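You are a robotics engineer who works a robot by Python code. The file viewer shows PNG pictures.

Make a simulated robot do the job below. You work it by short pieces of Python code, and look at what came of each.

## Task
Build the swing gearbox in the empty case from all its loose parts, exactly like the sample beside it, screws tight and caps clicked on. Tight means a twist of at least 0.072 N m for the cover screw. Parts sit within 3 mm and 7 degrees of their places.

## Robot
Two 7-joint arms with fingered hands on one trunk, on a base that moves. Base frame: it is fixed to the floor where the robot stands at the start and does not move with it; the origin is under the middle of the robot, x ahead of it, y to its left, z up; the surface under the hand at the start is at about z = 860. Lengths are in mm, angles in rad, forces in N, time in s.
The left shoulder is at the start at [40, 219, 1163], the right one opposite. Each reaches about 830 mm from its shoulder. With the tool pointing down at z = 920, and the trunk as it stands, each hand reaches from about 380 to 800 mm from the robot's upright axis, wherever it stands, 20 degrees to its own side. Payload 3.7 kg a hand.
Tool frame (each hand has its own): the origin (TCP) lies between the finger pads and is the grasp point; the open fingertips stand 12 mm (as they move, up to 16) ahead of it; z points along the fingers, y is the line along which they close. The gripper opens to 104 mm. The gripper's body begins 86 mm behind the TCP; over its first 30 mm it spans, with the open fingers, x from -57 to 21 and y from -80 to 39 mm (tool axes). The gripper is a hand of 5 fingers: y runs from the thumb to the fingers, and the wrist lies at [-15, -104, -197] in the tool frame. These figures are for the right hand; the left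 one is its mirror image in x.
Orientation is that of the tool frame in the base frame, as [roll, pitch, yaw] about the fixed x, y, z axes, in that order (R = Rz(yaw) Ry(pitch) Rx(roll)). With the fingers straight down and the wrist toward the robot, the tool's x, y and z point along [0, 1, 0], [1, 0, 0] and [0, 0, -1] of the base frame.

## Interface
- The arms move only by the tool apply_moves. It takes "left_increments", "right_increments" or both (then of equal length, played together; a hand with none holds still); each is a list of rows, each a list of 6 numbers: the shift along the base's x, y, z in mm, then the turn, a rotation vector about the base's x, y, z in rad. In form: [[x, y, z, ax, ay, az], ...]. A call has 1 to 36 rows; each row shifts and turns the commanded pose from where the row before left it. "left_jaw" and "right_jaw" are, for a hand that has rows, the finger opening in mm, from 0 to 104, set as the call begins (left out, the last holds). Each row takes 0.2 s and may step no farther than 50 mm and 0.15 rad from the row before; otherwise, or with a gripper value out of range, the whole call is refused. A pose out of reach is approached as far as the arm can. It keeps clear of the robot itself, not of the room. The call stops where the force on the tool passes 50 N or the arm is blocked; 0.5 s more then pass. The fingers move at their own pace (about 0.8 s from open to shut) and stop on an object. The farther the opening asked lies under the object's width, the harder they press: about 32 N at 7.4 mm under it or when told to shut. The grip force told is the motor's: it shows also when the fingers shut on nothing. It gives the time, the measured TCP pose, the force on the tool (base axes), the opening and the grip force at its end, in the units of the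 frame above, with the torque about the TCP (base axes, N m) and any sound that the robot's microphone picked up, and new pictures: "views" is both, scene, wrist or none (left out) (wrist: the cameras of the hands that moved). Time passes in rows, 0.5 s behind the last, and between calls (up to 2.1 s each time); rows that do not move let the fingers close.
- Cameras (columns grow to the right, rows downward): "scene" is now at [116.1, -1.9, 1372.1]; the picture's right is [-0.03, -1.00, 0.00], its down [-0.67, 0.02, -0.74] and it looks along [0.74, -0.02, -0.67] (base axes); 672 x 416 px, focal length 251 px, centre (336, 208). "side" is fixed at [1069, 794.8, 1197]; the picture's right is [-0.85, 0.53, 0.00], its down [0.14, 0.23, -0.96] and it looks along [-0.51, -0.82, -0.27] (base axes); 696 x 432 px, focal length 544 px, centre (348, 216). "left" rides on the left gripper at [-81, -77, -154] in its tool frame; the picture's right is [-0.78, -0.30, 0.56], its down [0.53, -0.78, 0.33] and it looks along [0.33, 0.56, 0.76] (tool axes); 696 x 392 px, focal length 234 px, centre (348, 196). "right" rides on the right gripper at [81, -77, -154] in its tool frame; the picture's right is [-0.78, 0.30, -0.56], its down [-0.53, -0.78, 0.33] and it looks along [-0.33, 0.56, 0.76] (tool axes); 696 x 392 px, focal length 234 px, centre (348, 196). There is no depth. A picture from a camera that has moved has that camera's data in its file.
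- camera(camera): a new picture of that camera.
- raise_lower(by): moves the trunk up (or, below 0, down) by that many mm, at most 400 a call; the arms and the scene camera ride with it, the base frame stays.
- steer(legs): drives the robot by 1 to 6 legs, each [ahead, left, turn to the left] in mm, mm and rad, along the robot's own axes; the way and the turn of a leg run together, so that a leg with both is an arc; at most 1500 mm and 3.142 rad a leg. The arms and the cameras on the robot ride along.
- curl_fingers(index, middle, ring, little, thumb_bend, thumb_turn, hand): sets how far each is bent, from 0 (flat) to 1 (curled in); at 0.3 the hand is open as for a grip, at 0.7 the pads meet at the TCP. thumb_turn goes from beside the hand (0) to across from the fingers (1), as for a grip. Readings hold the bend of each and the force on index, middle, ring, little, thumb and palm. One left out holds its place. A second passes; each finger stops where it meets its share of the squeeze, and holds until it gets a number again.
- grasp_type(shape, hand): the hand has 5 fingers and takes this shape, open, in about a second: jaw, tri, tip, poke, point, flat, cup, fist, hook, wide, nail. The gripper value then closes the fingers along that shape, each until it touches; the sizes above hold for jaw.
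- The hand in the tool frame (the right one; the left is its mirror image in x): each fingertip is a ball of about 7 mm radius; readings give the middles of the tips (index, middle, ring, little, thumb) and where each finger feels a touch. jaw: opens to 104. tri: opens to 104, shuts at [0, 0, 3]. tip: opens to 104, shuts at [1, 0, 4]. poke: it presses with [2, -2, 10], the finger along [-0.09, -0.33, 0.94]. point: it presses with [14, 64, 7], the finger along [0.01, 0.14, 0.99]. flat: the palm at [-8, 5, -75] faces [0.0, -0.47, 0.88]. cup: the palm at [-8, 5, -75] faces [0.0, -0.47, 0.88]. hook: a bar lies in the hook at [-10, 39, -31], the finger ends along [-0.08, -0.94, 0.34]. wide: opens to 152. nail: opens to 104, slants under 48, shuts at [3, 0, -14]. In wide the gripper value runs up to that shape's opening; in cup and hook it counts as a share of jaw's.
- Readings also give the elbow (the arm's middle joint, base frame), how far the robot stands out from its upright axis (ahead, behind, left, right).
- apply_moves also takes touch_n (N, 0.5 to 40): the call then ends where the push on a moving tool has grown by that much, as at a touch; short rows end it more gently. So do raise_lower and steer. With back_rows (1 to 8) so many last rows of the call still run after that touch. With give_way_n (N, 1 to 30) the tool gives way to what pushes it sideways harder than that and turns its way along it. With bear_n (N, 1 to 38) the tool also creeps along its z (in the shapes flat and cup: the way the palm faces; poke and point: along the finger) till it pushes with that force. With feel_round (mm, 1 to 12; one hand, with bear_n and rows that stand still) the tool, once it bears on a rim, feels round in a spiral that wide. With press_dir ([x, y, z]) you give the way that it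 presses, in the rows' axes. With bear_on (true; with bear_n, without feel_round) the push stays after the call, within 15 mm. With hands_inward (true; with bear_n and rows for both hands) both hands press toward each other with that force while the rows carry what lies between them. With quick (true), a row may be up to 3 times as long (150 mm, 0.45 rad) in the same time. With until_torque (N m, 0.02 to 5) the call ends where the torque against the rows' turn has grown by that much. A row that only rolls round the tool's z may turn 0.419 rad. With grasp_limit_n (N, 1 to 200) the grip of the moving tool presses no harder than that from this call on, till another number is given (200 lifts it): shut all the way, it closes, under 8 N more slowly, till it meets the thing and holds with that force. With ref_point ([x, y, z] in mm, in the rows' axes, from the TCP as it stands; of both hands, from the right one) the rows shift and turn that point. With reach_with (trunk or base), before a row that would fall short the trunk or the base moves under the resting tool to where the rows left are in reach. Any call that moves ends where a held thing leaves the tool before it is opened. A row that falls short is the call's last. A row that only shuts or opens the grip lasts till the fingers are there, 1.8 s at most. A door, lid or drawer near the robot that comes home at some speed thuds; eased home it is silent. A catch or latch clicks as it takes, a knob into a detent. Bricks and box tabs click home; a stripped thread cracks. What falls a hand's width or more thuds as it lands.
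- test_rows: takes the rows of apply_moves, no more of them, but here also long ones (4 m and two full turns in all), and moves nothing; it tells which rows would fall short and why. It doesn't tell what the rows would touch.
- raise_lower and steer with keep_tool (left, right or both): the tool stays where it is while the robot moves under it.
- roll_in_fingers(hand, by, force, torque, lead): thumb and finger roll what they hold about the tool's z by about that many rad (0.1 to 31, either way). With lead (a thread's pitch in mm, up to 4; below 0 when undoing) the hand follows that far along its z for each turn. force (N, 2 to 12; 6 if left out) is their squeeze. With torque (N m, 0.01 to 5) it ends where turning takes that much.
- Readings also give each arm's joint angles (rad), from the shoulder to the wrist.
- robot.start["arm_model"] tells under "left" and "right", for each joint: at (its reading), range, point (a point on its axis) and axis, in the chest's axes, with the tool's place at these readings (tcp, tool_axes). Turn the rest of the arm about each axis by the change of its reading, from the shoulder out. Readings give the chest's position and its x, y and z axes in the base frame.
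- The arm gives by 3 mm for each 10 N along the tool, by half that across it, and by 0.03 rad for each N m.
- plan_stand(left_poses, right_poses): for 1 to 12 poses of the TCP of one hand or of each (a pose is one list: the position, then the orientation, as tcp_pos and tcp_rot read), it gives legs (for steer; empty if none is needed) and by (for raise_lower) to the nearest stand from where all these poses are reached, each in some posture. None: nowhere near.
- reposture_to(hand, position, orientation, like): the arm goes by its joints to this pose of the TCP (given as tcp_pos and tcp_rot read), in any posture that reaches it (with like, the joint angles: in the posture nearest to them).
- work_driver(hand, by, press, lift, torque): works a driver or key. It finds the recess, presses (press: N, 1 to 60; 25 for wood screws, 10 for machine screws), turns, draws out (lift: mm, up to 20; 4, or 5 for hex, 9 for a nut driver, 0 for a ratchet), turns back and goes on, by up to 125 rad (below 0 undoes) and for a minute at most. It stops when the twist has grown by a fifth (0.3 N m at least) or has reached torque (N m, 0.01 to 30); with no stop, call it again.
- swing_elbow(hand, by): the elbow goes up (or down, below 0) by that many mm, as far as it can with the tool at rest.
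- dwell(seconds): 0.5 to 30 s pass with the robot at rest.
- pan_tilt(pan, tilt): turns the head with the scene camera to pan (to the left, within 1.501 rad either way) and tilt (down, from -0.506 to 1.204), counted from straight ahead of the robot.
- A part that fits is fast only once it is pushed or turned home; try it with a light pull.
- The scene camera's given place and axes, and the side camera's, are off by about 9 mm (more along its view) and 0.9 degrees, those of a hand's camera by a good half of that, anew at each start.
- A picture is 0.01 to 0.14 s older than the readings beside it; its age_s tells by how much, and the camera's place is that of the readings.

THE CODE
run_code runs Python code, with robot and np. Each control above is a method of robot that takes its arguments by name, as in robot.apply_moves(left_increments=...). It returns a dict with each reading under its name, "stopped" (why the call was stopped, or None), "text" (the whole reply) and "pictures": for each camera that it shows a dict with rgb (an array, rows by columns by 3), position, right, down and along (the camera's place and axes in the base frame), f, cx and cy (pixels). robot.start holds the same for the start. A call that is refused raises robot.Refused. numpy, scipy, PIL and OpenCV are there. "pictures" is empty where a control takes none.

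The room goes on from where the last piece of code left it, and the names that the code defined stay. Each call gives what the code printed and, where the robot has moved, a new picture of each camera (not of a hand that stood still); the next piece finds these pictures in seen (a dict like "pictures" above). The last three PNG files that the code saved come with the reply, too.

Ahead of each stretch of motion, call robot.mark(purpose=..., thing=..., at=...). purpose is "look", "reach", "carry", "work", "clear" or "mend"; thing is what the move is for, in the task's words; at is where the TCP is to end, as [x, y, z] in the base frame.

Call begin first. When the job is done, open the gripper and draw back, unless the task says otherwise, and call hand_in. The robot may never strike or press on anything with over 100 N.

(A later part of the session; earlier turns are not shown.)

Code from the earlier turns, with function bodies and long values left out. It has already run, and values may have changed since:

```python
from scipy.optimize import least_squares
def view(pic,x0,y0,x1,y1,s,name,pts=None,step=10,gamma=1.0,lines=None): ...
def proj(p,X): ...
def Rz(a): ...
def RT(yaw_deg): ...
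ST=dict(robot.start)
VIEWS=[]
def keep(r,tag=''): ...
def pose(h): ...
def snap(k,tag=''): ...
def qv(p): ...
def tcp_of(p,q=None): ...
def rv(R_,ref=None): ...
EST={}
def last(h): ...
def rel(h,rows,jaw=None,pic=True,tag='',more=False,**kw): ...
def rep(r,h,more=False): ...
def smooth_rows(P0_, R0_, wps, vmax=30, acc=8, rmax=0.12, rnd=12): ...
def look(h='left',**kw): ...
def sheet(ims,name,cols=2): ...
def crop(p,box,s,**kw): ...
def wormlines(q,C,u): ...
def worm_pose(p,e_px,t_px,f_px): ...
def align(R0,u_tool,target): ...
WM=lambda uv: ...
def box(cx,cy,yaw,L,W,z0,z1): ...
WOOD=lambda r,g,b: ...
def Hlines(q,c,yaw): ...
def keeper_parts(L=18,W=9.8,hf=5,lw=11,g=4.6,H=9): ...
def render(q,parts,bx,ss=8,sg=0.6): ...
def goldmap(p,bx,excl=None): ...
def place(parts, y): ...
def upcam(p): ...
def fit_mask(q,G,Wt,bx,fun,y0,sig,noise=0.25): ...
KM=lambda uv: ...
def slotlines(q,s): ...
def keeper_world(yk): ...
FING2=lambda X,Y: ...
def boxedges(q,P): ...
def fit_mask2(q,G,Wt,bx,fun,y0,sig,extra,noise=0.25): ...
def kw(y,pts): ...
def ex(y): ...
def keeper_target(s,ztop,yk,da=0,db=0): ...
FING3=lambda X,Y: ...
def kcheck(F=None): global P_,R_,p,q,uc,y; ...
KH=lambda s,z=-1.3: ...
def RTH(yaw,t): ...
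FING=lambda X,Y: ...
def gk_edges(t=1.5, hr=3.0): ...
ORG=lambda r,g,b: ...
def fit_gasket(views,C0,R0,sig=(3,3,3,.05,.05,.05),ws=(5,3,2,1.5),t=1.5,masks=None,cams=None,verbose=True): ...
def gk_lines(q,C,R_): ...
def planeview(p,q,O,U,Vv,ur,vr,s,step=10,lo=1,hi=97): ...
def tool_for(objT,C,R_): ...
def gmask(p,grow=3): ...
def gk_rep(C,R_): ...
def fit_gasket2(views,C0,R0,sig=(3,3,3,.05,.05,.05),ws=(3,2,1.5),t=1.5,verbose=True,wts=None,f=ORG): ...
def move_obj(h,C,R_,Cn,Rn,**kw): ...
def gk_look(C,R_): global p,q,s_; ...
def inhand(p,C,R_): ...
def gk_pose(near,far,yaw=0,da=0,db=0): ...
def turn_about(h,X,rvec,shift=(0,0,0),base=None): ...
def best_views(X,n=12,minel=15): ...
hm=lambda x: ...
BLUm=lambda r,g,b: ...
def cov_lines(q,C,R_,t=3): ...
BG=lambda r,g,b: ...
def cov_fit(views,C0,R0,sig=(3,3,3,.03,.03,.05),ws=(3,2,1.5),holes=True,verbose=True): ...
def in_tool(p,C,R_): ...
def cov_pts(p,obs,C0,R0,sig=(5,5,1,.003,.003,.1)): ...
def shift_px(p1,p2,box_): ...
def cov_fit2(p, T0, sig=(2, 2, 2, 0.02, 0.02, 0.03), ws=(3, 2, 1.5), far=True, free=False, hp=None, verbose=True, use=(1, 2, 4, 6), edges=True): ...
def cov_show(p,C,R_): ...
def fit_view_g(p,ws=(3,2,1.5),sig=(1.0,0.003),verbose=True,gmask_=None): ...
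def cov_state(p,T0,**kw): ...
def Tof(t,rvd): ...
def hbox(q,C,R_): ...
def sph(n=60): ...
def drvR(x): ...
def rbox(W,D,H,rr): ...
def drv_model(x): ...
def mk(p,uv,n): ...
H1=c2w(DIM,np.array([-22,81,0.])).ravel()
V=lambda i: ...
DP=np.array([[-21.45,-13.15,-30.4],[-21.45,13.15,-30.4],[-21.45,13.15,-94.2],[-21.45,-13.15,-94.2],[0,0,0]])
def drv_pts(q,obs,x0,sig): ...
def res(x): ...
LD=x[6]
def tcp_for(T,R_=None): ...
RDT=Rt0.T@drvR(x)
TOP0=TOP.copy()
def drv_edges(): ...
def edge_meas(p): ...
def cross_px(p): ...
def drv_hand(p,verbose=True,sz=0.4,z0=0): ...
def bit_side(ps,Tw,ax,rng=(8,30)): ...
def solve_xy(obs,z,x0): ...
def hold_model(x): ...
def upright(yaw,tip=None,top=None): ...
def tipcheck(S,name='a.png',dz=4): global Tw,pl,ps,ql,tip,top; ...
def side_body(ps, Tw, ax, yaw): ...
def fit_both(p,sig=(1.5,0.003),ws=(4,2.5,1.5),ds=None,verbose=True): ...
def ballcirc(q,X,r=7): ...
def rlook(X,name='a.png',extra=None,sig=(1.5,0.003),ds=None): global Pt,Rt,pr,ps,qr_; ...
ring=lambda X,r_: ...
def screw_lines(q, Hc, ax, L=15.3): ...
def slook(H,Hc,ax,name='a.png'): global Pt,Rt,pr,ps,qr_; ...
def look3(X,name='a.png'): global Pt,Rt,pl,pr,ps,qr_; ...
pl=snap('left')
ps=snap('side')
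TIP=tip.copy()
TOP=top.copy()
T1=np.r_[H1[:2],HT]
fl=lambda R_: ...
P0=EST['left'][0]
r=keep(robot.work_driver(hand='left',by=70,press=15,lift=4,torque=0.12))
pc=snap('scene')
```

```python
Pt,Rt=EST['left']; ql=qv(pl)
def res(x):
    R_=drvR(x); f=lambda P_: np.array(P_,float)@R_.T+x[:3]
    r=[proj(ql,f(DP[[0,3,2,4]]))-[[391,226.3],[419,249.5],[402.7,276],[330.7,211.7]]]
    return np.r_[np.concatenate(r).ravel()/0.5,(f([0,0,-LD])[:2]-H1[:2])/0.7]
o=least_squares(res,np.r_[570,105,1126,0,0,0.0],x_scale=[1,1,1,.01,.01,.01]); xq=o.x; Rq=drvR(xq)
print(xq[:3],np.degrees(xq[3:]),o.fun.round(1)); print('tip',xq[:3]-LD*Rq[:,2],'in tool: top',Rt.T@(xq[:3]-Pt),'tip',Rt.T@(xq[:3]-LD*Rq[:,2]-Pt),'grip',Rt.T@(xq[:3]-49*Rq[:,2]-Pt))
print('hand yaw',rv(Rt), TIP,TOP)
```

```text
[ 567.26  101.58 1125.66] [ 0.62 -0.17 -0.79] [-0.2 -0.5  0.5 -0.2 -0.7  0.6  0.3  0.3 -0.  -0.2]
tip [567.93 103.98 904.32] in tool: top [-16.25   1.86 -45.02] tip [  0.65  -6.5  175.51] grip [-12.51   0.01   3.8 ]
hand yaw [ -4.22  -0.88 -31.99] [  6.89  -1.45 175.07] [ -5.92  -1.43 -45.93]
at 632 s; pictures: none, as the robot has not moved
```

```python
def unwind(xq,ang,gt=(-4.0,-1.5,3.8),n=8,**kw):
    Pt,Rt=EST['left']; Rq=drvR(xq); Gw=xq[:3]-49*Rq[:,2]; g0=Rt.T@(Gw-Pt); rows=[]; Pp=Pt
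    for k in range(1,n+1):
        R_=Rz(ang*k/n)@Rt; g=g0+(np.array(gt)-g0)*k/n; P_=Gw-R_@g; P_[2]=Pt[2]; rows.append(list(P_-Pp)+[0,0,ang/n]); Pp=P_
    robot.mark(purpose='work',thing='electric screwdriver',at=[float(v) for v in Pp])
    return rel('left',rows+[[0]*6],more=True,**kw)
r=unwind(xq,np.radians(29),until_torque=0.5)
pl=last('left'); ps=snap('side'); look('left',groups=['base','vert']); tip,top=drv_hand(pl)
view(pl,270,140,470,330,5,'a.png',gamma=0.75)
crop(ps,(345,70,435,270),5.5,gamma=0.75).save('b.png')
```

```text
left t 633.9 stop None tcp [ 569.2  107.3 1080.6] rot [-3.61 -1.99 -3.36] F [0.0, 0.0, -4.5] M [0.14, -0.09, -0.08] gap 26.1 grip 32.4 ff [19.1, 11.0, 0.1, 0.0, 29.6, 0.1] tips [-6.5, 21.5, 3.8] [-15.7, -28.1, 1.2]
  tips [[-6.5, 21.5, 3.8], [9.0, 17.0, 3.1], [24.9, -4.7, -64.5], [37.4, -5.1, -71.0], [-15.7, -28.1, 1.2]] q [1.262, 0.955, -0.967, 2.149, 0.962, -1.672, 1.176]
  extra {'left_touch': [[-7.7, 18.5, 4.0], [7.0, 13.3, 6.4], None, None, [-13.6, -23.2, 2.5]]}
   est [ 568.91  106.75 1080.5 ] [-3.73 -1.95 -3.18] cmd [ 569.    106.28 1079.63]
view 377 left n 78 med 0.31 e [-0.1  -0.67 -0.31] [-0.94  0.1   0.52]
fix left [ 568.36  106.06 1081.16] [-3.79 -2.   -3.21]
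in hand: shift [-3.04  0.21  0.22] rot [ 1.36  4.45 -4.82] bias [ 0.47 -0.32] tip [  7.74  -5.42 175.09] med 0.96
at 634 s; pictures: scene, left, side, a.png, b.png
```

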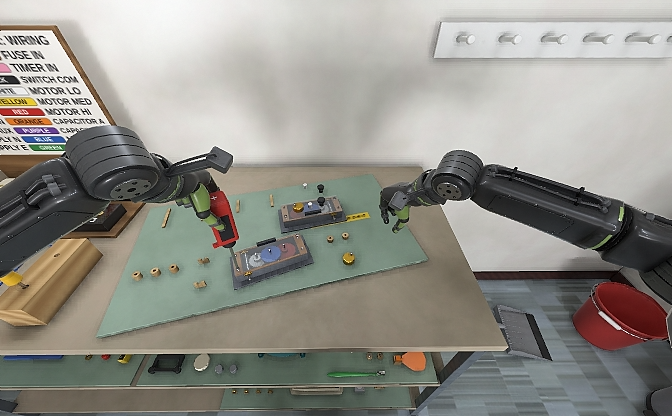

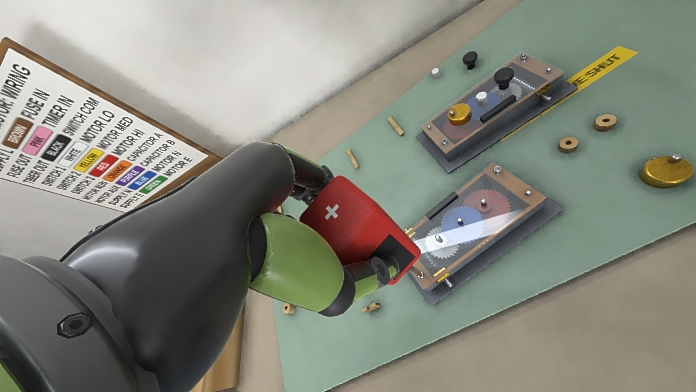

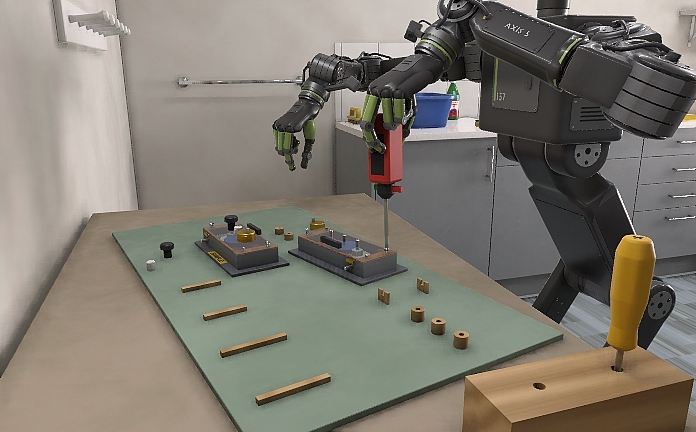

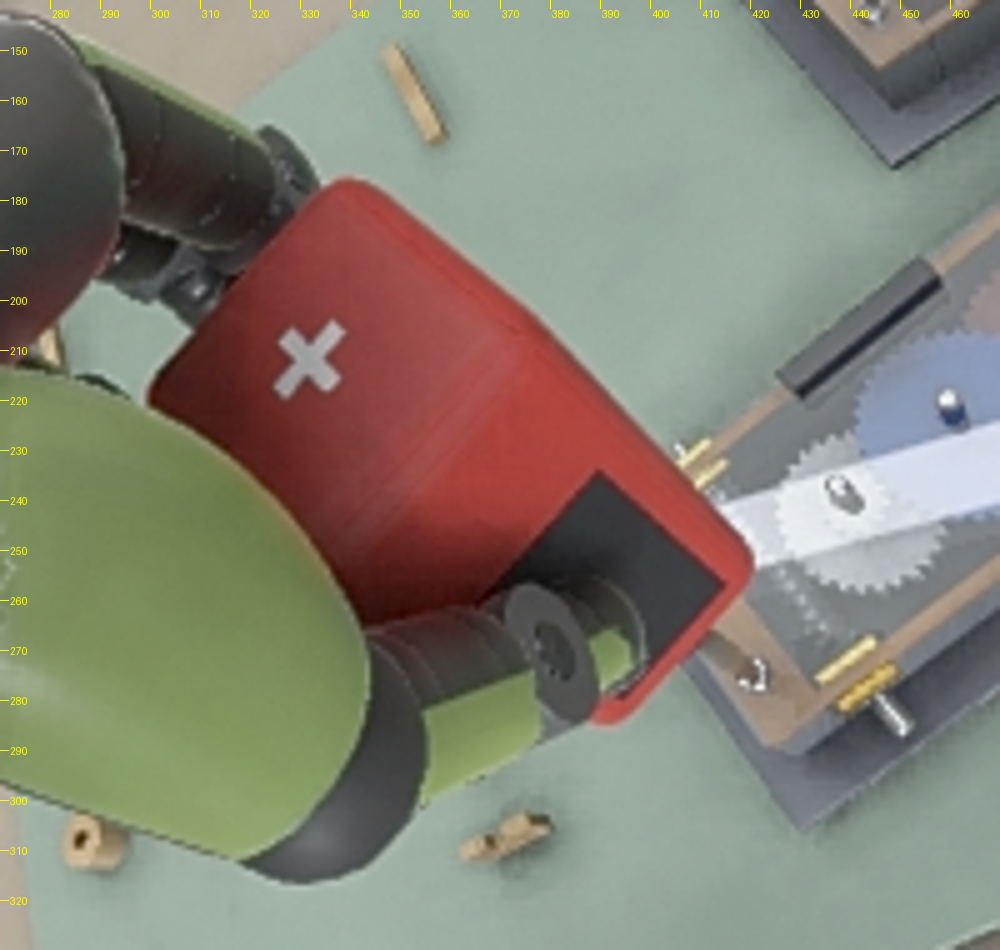

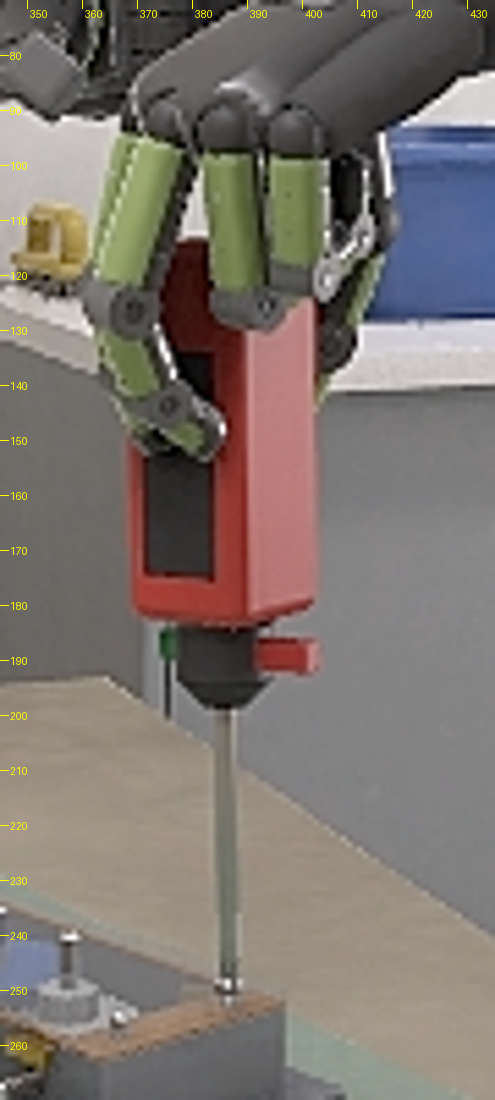

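```python
Pt,Rt=EST['left']; ql=qv(pl)
def drv_fit(obs,H,x0,sH=0.7):
    def res(x):
        R_=drvR(x); f=lambda P_: np.array(P_,float)@R_.T+x[:3]
        r=proj(ql,f(DP[[k for k,_ in obs]]))-[o_ for _,o_ in obs]
        return np.r_[r.ravel()/0.5,(f([0,0,-LD])[:len(H)]-H)/sH]
    o=least_squares(res,x0,x_scale=[1,1,1,.01,.01,.01]); x=o.x; R_=drvR(x)
    print(x[:3],np.degrees(x[3:]),o.fun.round(1)); print('in tool: top',Rt.T@(x[:3]-Pt),'tip',Rt.T@(x[:3]-LD*R_[:,2]-Pt),'grip',Rt.T@(x[:3]-49*R_[:,2]-Pt),'twist',np.degrees(x[5])-rv(Rt)[2]); return x
xq2=drv_fit([(0,(389.6,234)),(3,(415,256.6)),(4,(331.7,211.7))],np.r_[H1[:2],904.8],np.r_[570,105,1126,0,0,0.3])
def contacts(x,Pt,Rt,T):
    return [(drvR(x).T@(Pt+Rt@np.array(t)-x[:3])).round(1) for t in T]
print('now',contacts(xq2,Pt,Rt,[[-7.7,18.5,4.0],[7.0,13.3,6.4],[-13.6,-23.2,2.5]]))
P1_,R1_=tcp_of(VIEWS[373]); print('at click',contacts(xq,P1_,R1_,[[-7.1,19.1,3.8],[5.3,12.2,7.3],[-18.3,-23.3,1.9]]))
print('start',[(RDT.T@(np.array(t)-TOP0)).round(1) for t in ([-9.5,17.5,4.5],[8.1,18.1,4.4],[-0.4,-24.2,2.5])])
print(ST['left_bend'])
```

```text
[ 568.34   92.68 1126.04] [ 2.99  0.06 18.2 ] [-0.7 -0.3  0.5  0.3  0.4  0.2  0.2  0.1  0.3]
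in tool: top [-16.24   2.36 -43.86] tip [  9.61  -6.63 175.82] grip [-10.52   0.37   4.77] twist 21.41386380515485
now [array([ 17.9,  -3.9, -47.8]), array([ 18.4,  11.3, -52.1]), array([-23.1,   6. , -47.3])]
at click [array([ 19.1,  -5.3, -48.7]), array([ 19.6,   8.6, -53.4]), array([-22.9,   7.3, -47.5])]
start [array([ 19.2,  -4.5, -50.3]), array([ 19.3,  13.1, -50.4]), array([-22.7,   3.5, -48.2])]
[0.58, 0.63, 1.0, 1.0, 0.55, 0.92]
at 634 s; pictures: none, as the robot has not moved
```

```python
Pt,Rt=EST['left']; g=np.array([-10.5,0.4,4.8]); Gz=(Pt+Rt@g)[2]+0.2; Gw=np.r_[H1[:2],Gz]
R1=RT(-8); P1=Gw-R1@g
robot.mark(purpose='work',thing='cover screw',at=[float(v) for v in Gw-RT(-35)@g])
rows=smooth_rows(Pt,Rt,[(P1,R1)],4,2,0.04,0); print(len(rows))
r=rel('left',rows,bear_n=4,press_dir=[0,0,-1])
pl=last('left'); look('left',groups=['base','vert']); Pt,Rt=EST['left']
view(pl,270,140,470,330,5,'a.png',gamma=0.75)
```

```text
4
left t 635.1 stop None tcp [ 570.6  115.5 1079.4] rot [-0.25 -0.25 -8.18] F [0.7, 0.3, 1.6] M [-0.05, -0.27, -0.1] gap 26.1 grip 31.7 ff [20.9, 9.2, 0.0, 0.0, 28.7, 0.0] tips [-6.5, 21.5, 3.8] [-20.6, -26.9, 1.9]
  extra {'left_touch': [[-8.2, 19.3, 4.2], [6.5, 11.7, 5.9], None, None, [-18.8, -22.6, 2.2]]}
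   est [ 569.67  114.51 1080.8 ] [-0.13 -0.12 -8.11] cmd [ 569.    114.6  1082.07]
view 379 left n 80 med 0.37 e [ 0.44  0.12 -0.05] [ 0.1  -0.71  2.41]
fix left [ 570.02  113.74 1080.5 ] [-0.16 -0.19 -8.06]
at 635 s; pictures: scene, left, side, a.png
```

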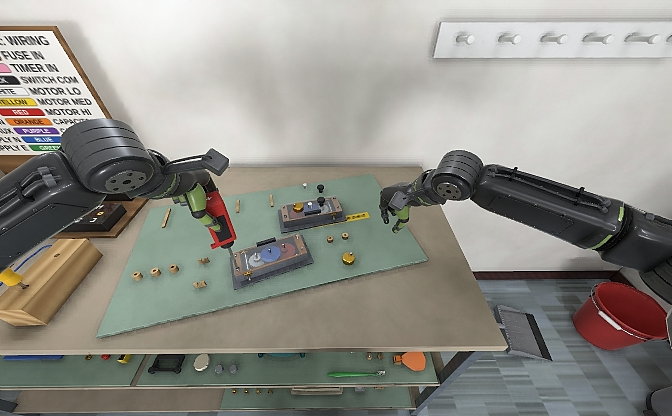

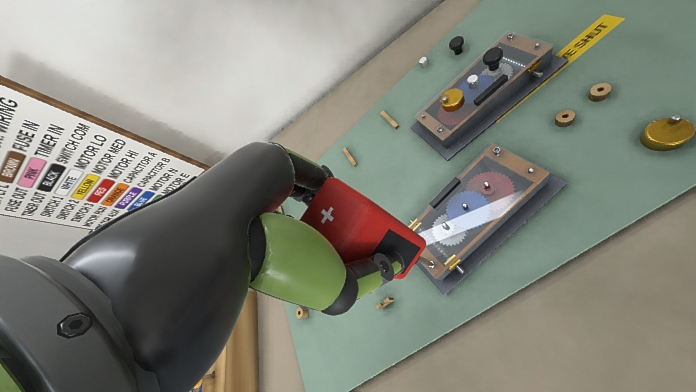

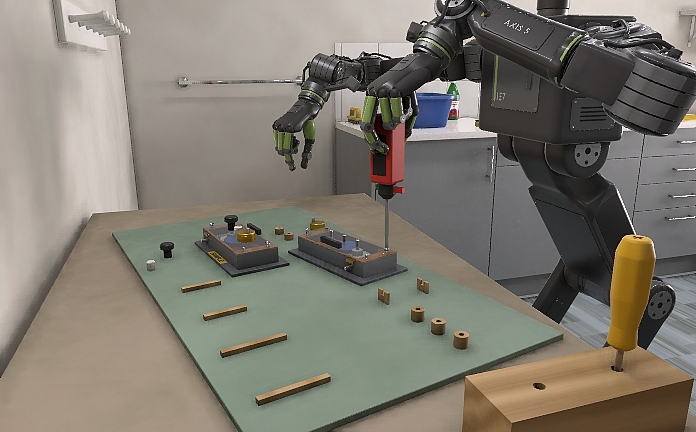

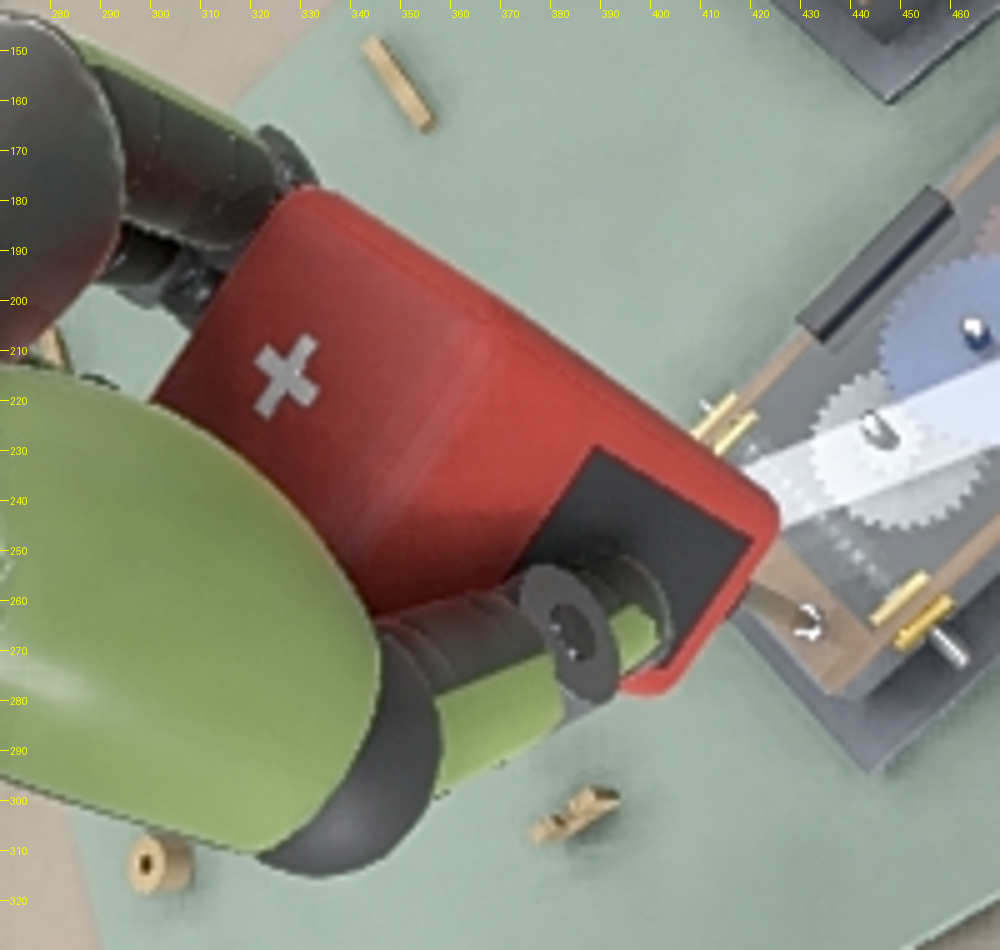

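```python
robot.mark(purpose='mend',thing='electric screwdriver',at=[float(v) for v in EST['left'][0]])
r=rel('left',[[0,0,0]]*4,jaw=0,grasp_limit_n=10,more=True); print(ST['left_bend'])
pl=last('left'); ps=snap('side')
view(pl,270,140,470,330,5,'a.png',gamma=0.75)
crop(ps,(345,70,435,270),5.5,gamma=0.75).save('b.png')
```

```text
left t 636.4 stop None tcp [ 570.6  115.6 1079.5] rot [-0.28  0.11 -7.61] F [0.2, -0.5, 3.0] M [-0.04, -0.08, 0.37] gap 31.8 grip 10.6 ff [11.2, 2.4, 0.1, 0.1, 13.1, 0.0] tips [-6.1, 22.8, 4.8] [-19.5, -28.8, 2.0]
  tips [[-6.1, 22.8, 4.8], [8.9, 15.8, 1.9], [24.9, -4.7, -64.5], [37.4, -5.1, -71.0], [-19.5, -28.8, 2.0]] q [1.279, 0.96, -0.972, 2.108, 1.009, -1.674, 1.056]
  extra {'left_mean force': [1.26, 0.13, 2.78], 'left_touch': [[-8.1, 19.4, 4.6], [5.8, 11.2, 2.1], None, None, [-16.5, -23.7, 2.0]], 'right_mean force': [0.01, 0.03, 0.0]}
   est [ 570.33  114.51 1080.27] [-0.25 -0.02 -7.74] cmd [ 570.02  113.74 1080.5 ]
[0.58, 0.65, 1.0, 1.0, 0.56, 0.9]
at 637 s; pictures: scene, left, side, a.png, b.png
```

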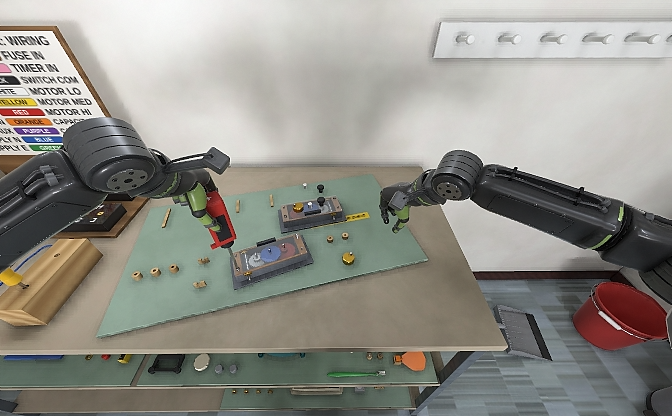

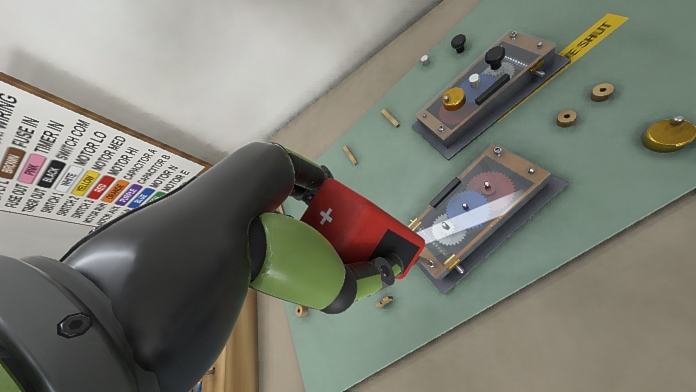

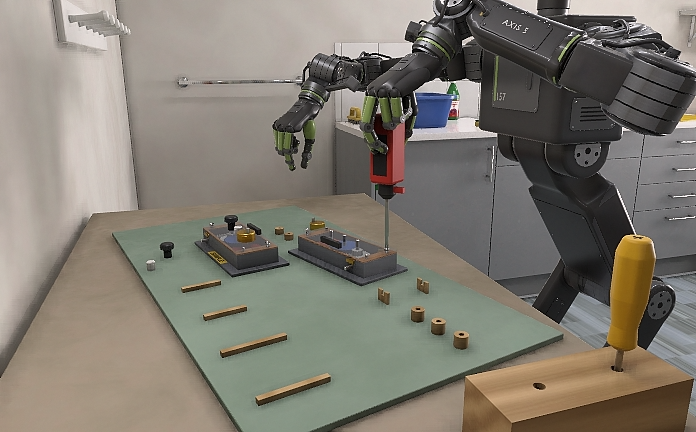

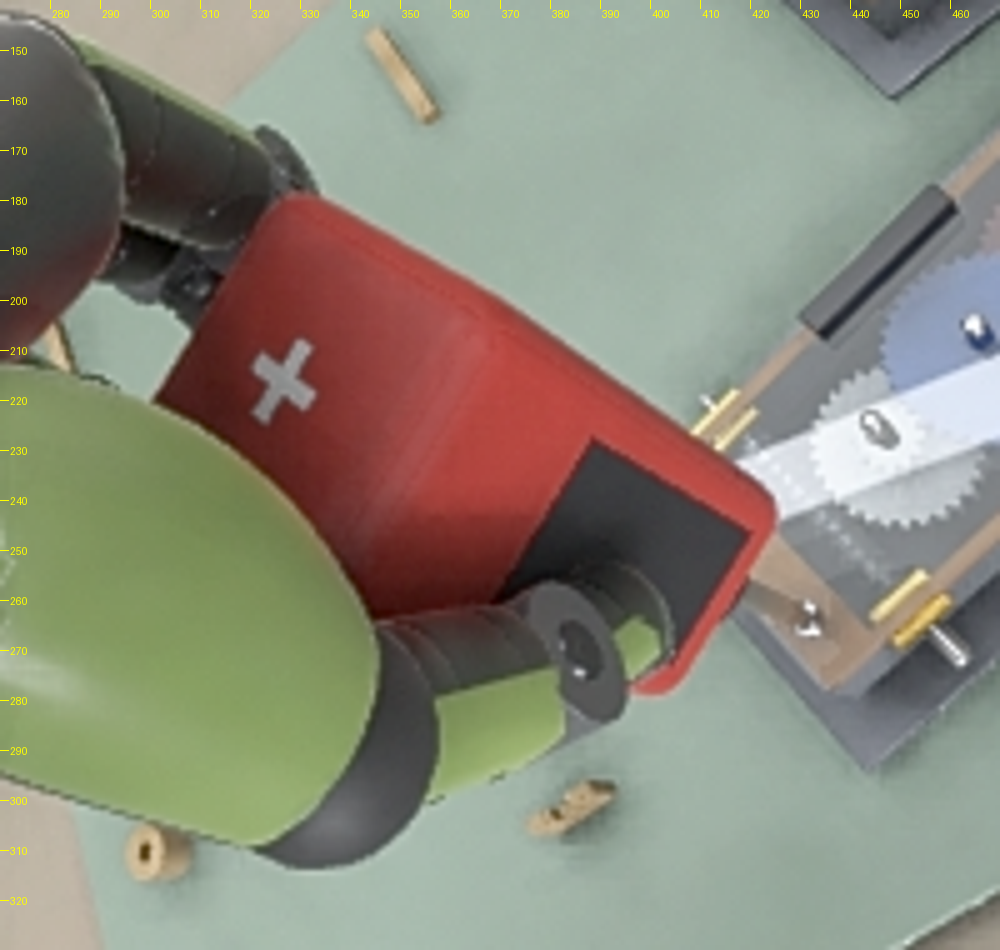

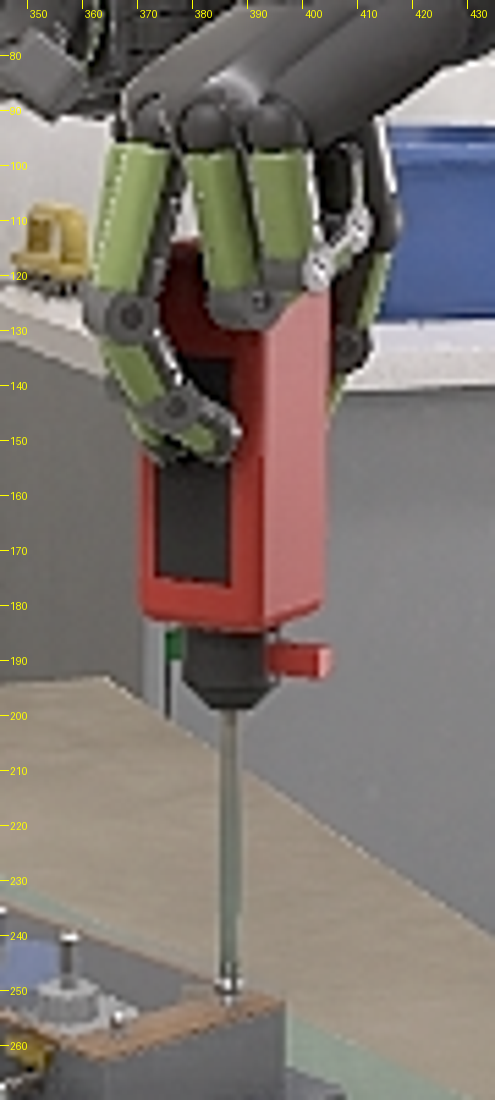

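```python
look('left',groups=['base','vert']); Pt,Rt=EST['left']; ql=qv(pl)
xq3=drv_fit([(0,(388.4,227.4)),(3,(420,246.5)),(4,(326.5,216))],np.r_[H1[:2],904.8],xq2)
r=unwind(xq3,np.radians(15),gt=(-8,-0.5,3.8),n=4); print(ST['left_bend'])
pl=last('left'); ps=snap('side'); look('left',groups=['base','vert']); Pt,Rt=EST['left']; ql=qv(pl)
view(pl,270,140,470,330,5,'a.png',gamma=0.75)
crop(ps,(345,70,435,270),5.5,gamma=0.75).save('b.png')
```

```text
view 380 left n 79 med 0.43 e [-0.76 -0.21  1.32] [-0.53 -0.18  1.74]
fix left [ 569.61  114.3  1082.03] [-0.36  0.08 -7.36]
[ 569.51  101.97 1126.52] [ 0.57  0.45 22.63] [-0.9  0.3  0.1 -0.4  0.9  0.  -0.2  0.   0.6]
in tool: top [-12.52   1.43 -44.42] tip [ -9.16  -0.34 176.91] grip [-11.78   1.04   4.58] twist 29.983998245363985
left t 638.1 stop None tcp [ 569.5  111.  1080. ] rot [-0.11 -0.1   7.92] F [0.1, 0.8, 2.9] M [0.06, -0.05, 0.53] gap 31.1 grip 9.9 ff [14.8, 1.0, 0.1, 0.0, 14.8, 0.0] tips [-4.8, 22.3, 4.2] [-23.0, -26.8, 1.8]
  tips [[-4.8, 22.3, 4.2], [9.1, 14.9, 3.4], [24.9, -4.7, -64.5], [37.4, -5.1, -71.0], [-23.0, -26.8, 1.8]] q [1.307, 0.86, -1.009, 2.101, 0.913, -1.88, 1.325]
  extra {'left_touch': [[-7.1, 20.1, 3.4], [6.2, 10.8, 3.4], None, None, [-19.9, -23.1, 1.9]], 'heard': 'click'}
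   est [ 569.12  110.88 1081.13] [-0.23 -0.04  7.8 ] cmd [ 568.56  110.48 1082.03]
[0.57, 0.65, 1.0, 1.0, 0.57, 0.89]
view 382 left n 96 med 0.54 e [-0.41 -0.54  2.26] [-1.21 -1.33  2.54]
fix left [ 569.06  110.72 1083.31] [-0.24 -0.15  8.05]
at 638 s; pictures: scene, left, side, a.png, b.png
```

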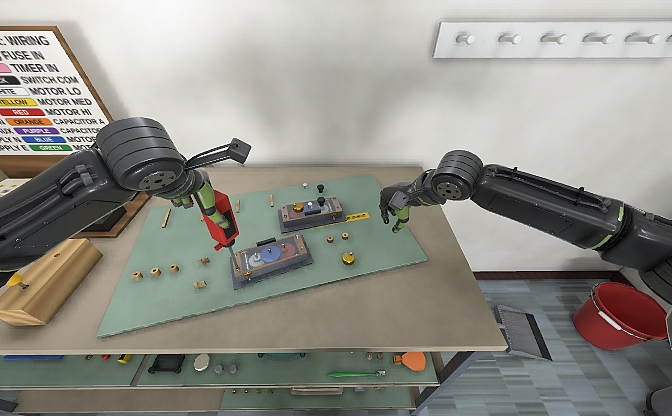

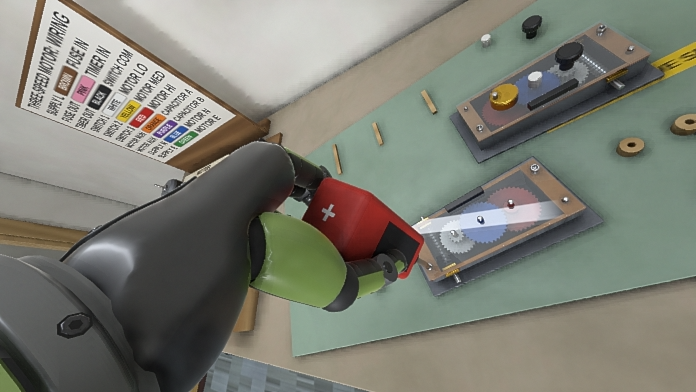

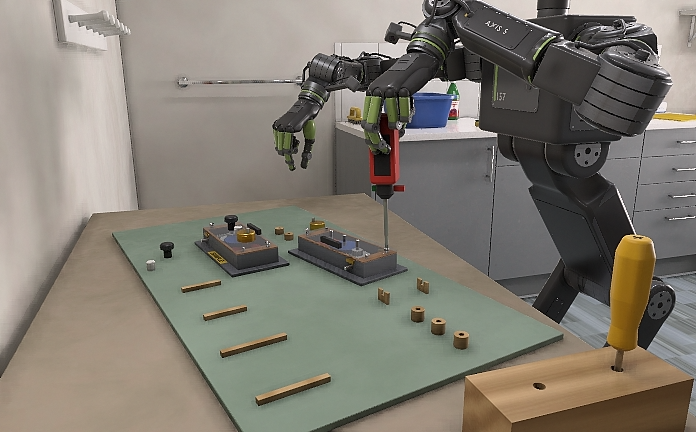

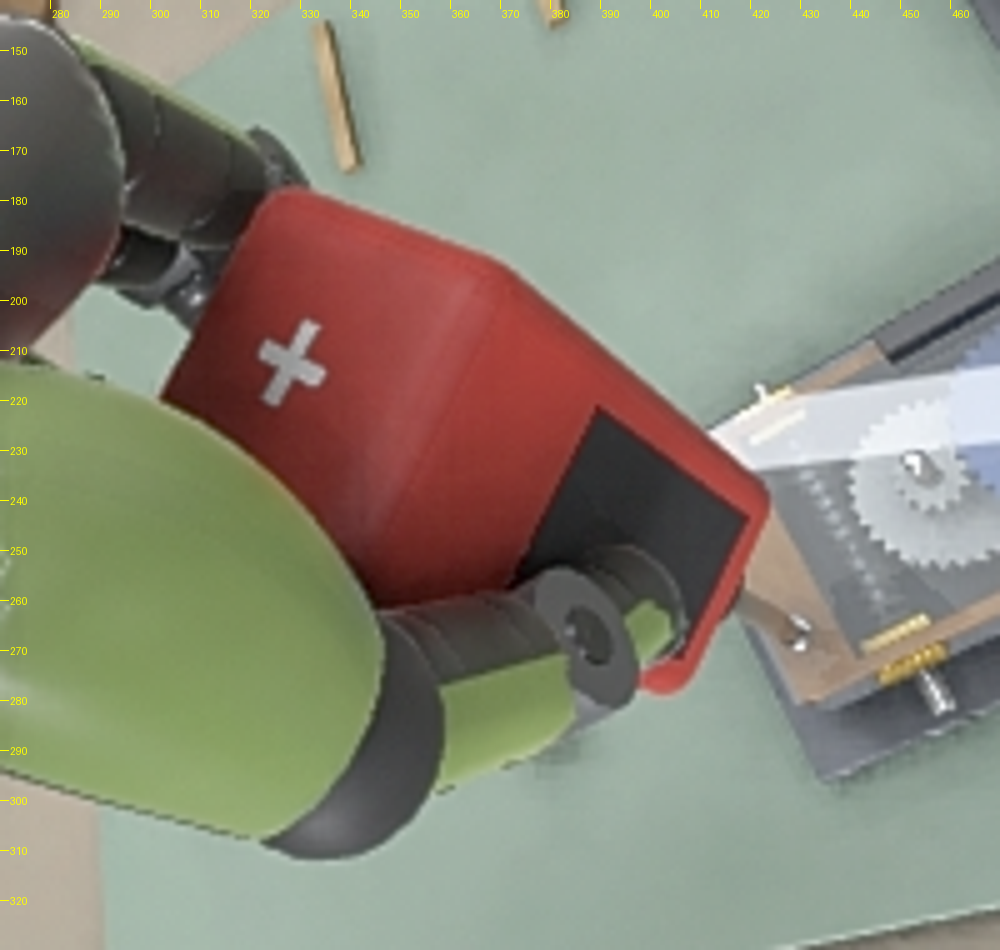

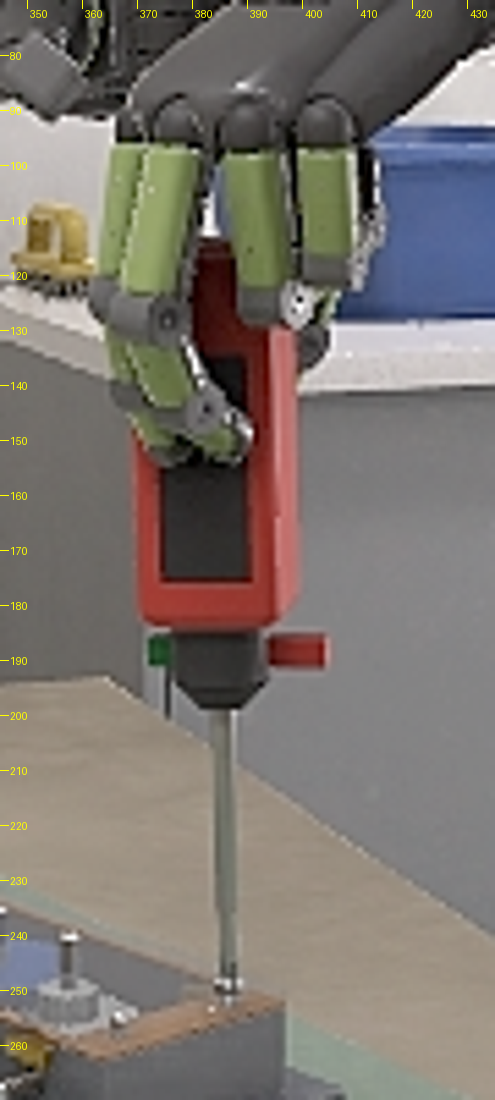

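```python
P0=EST['left'][0]
robot.mark(purpose='mend',thing='electric screwdriver',at=[float(P0[0]),float(P0[1]),float(P0[2]+3)])
r=rel('left',[[0,-1,1.8],[0,-1.5,1.4],[0,-1.5,0],[0,0,0],[0,0,0]],more=True); print(ST['left_bend'])
pl=last('left'); ps=snap('side'); look('left',groups=['base','vert']); Pt,Rt=EST['left']; ql=qv(pl)
view(pl,270,140,470,330,5,'a.png',gamma=0.75)
crop(ps,(345,70,435,270),5.5,gamma=0.75).save('b.png')
```

```text
left t 639.2 stop None tcp [ 567.4  105.5 1082.2] rot [-0.12  0.03  6.83] F [-0.4, 0.7, -1.8] M [0.04, -0.03, -0.01] gap 32.9 grip 10.0 ff [6.6, 4.5, 0.1, 0.1, 11.0, 0.0] tips [-7.0, 23.6, 4.1] [-9.3, -30.5, 2.7]
  tips [[-7.0, 23.6, 4.1], [8.7, 19.6, 3.1], [24.9, -4.7, -64.5], [37.4, -5.1, -71.0], [-9.3, -30.5, 2.7]] q [1.386, 0.869, -1.087, 2.101, 0.962, -1.848, 1.351]
  extra {'left_mean force': [0.24, 0.43, -1.34], 'left_touch': [[-7.3, 18.8, 3.2], [8.1, 15.3, 2.4], None, None, [-7.9, -23.4, 3.3]], 'right_mean force': [0.12, -0.16, 0.21]}
   est [ 567.05  105.8  1082.79] [-0.12  0.07  6.94] cmd [ 569.06  106.72 1086.51]
[0.57, 0.61, 1.0, 1.0, 0.55, 0.96]
view 384 left n 99 med 0.4 e [-0.45 -1.24  2.89] [-1.96 -1.29  1.59]
fix left [ 566.31  104.67 1086.2 ] [-0.24  0.04  7.15]
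at 639 s; pictures: scene, left, side, a.png, b.png
```

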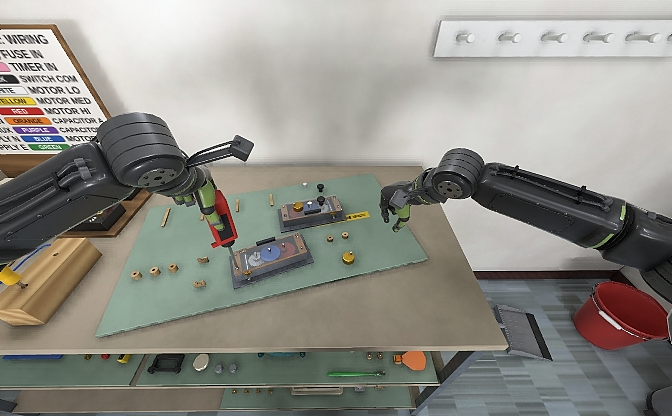

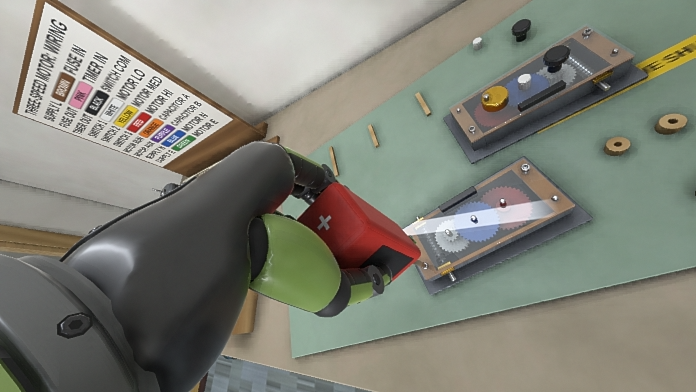

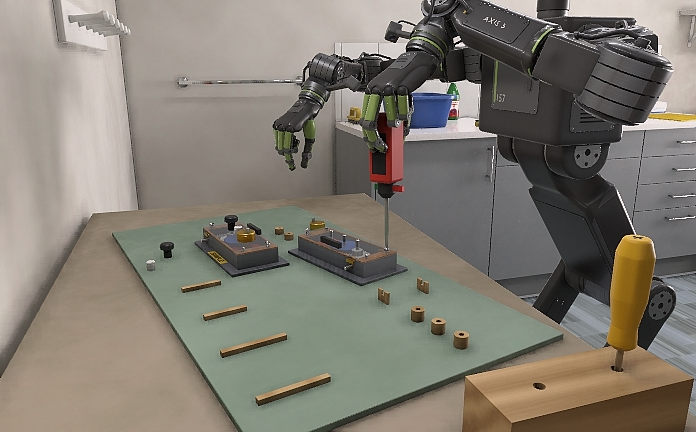

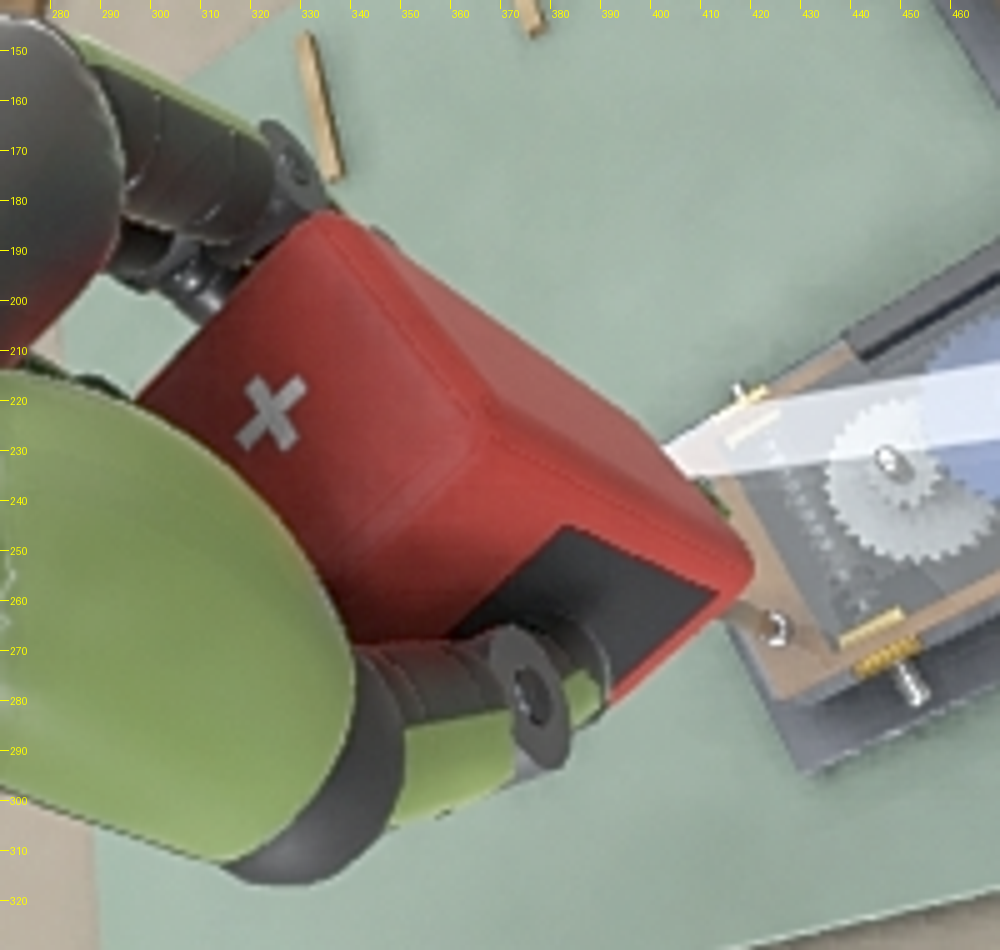

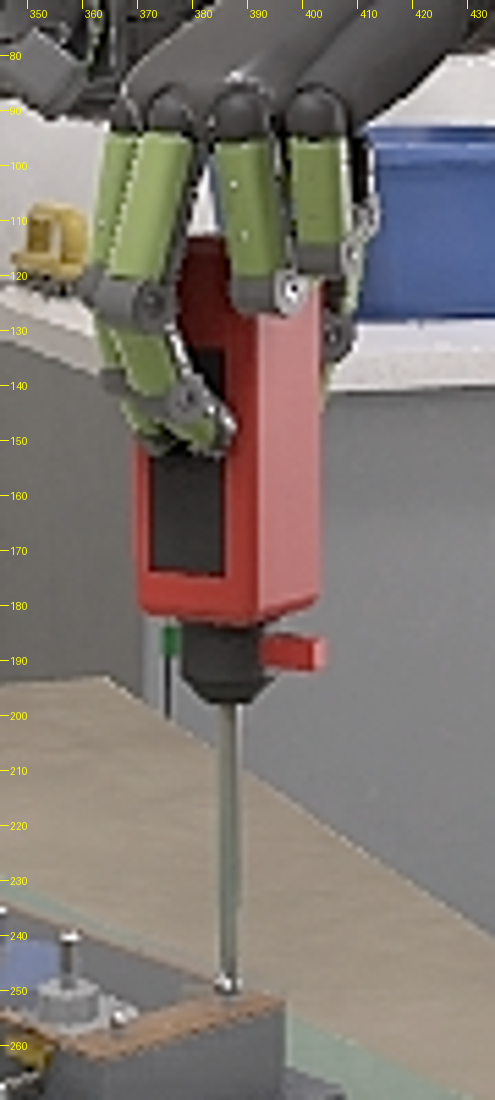

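```python
import inspect
pl=snap('left'); ps=snap('side'); pr=snap('right'); psc=snap('scene')
print([ (v['id'],v['cam']) for v in VIEWS[-8:]])
look('left',groups=['base','vert'])
ql=qv(pl); Pt,Rt=EST['left']
from PIL import Image
Image.fromarray(np.asarray(pl['rgb'])).resize((1392,784),Image.LANCZOS).save('a.png')
Image.fromarray(np.asarray(ps['rgb'])).resize((1392,864),Image.LANCZOS).save('b.png')
Image.fromarray(np.asarray(pr['rgb'])).resize((1392,784),Image.LANCZOS).save('c.png')
for k in ST:
    if k.startswith('left'): print(k,ST[k])
```

```text
[(382, 'left'), (383, 'side'), (384, 'left'), (385, 'side'), (386, 'left'), (387, 'side'), (388, 'right'), (389, 'scene')]
view 386 left n 99 med 0.42 e [-0.43 -1.21  2.74] [-1.94 -1.33  1.26]
fix left [ 566.36  104.68 1086.05] [-0.24  0.04  7.13]
left_tcp_pos [567.4, 105.5, 1082.2]
left_tcp_rot [-3.141, 0.002, 1.69]
left_contact_force [-0.4, 0.7, -1.8]
left_moment [0.04, -0.03, -0.01]
left_finger_gap 32.9
left_grasp_force 10.0
left_shape tri
left_bend [0.57, 0.61, 1.0, 1.0, 0.55, 0.96]
left_finger forces [6.6, 4.5, 0.1, 0.1, 11.0, 0.0]
left_fingertips [[-7.0, 23.6, 4.1], [8.7, 19.6, 3.1], [24.9, -4.7, -64.5], [37.4, -5.1, -71.0], [-9.3, -30.5, 2.7]]
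left_joint angles [1.386, 0.869, -1.087, 2.101, 0.962, -1.848, 1.351]
left_elbow [406.5, 380.6, 1179.9]
left joints allow a turn about the tool's z of [4.014, -2.094]
left_touch [[-7.3, 18.8, 3.2], [8.1, 15.3, 2.4], None, None, [-7.9, -23.4, 3.3]]
left_mean force [0.24, 0.43, -1.34]
at 639 s; pictures: a.png, b.png, c.png
```

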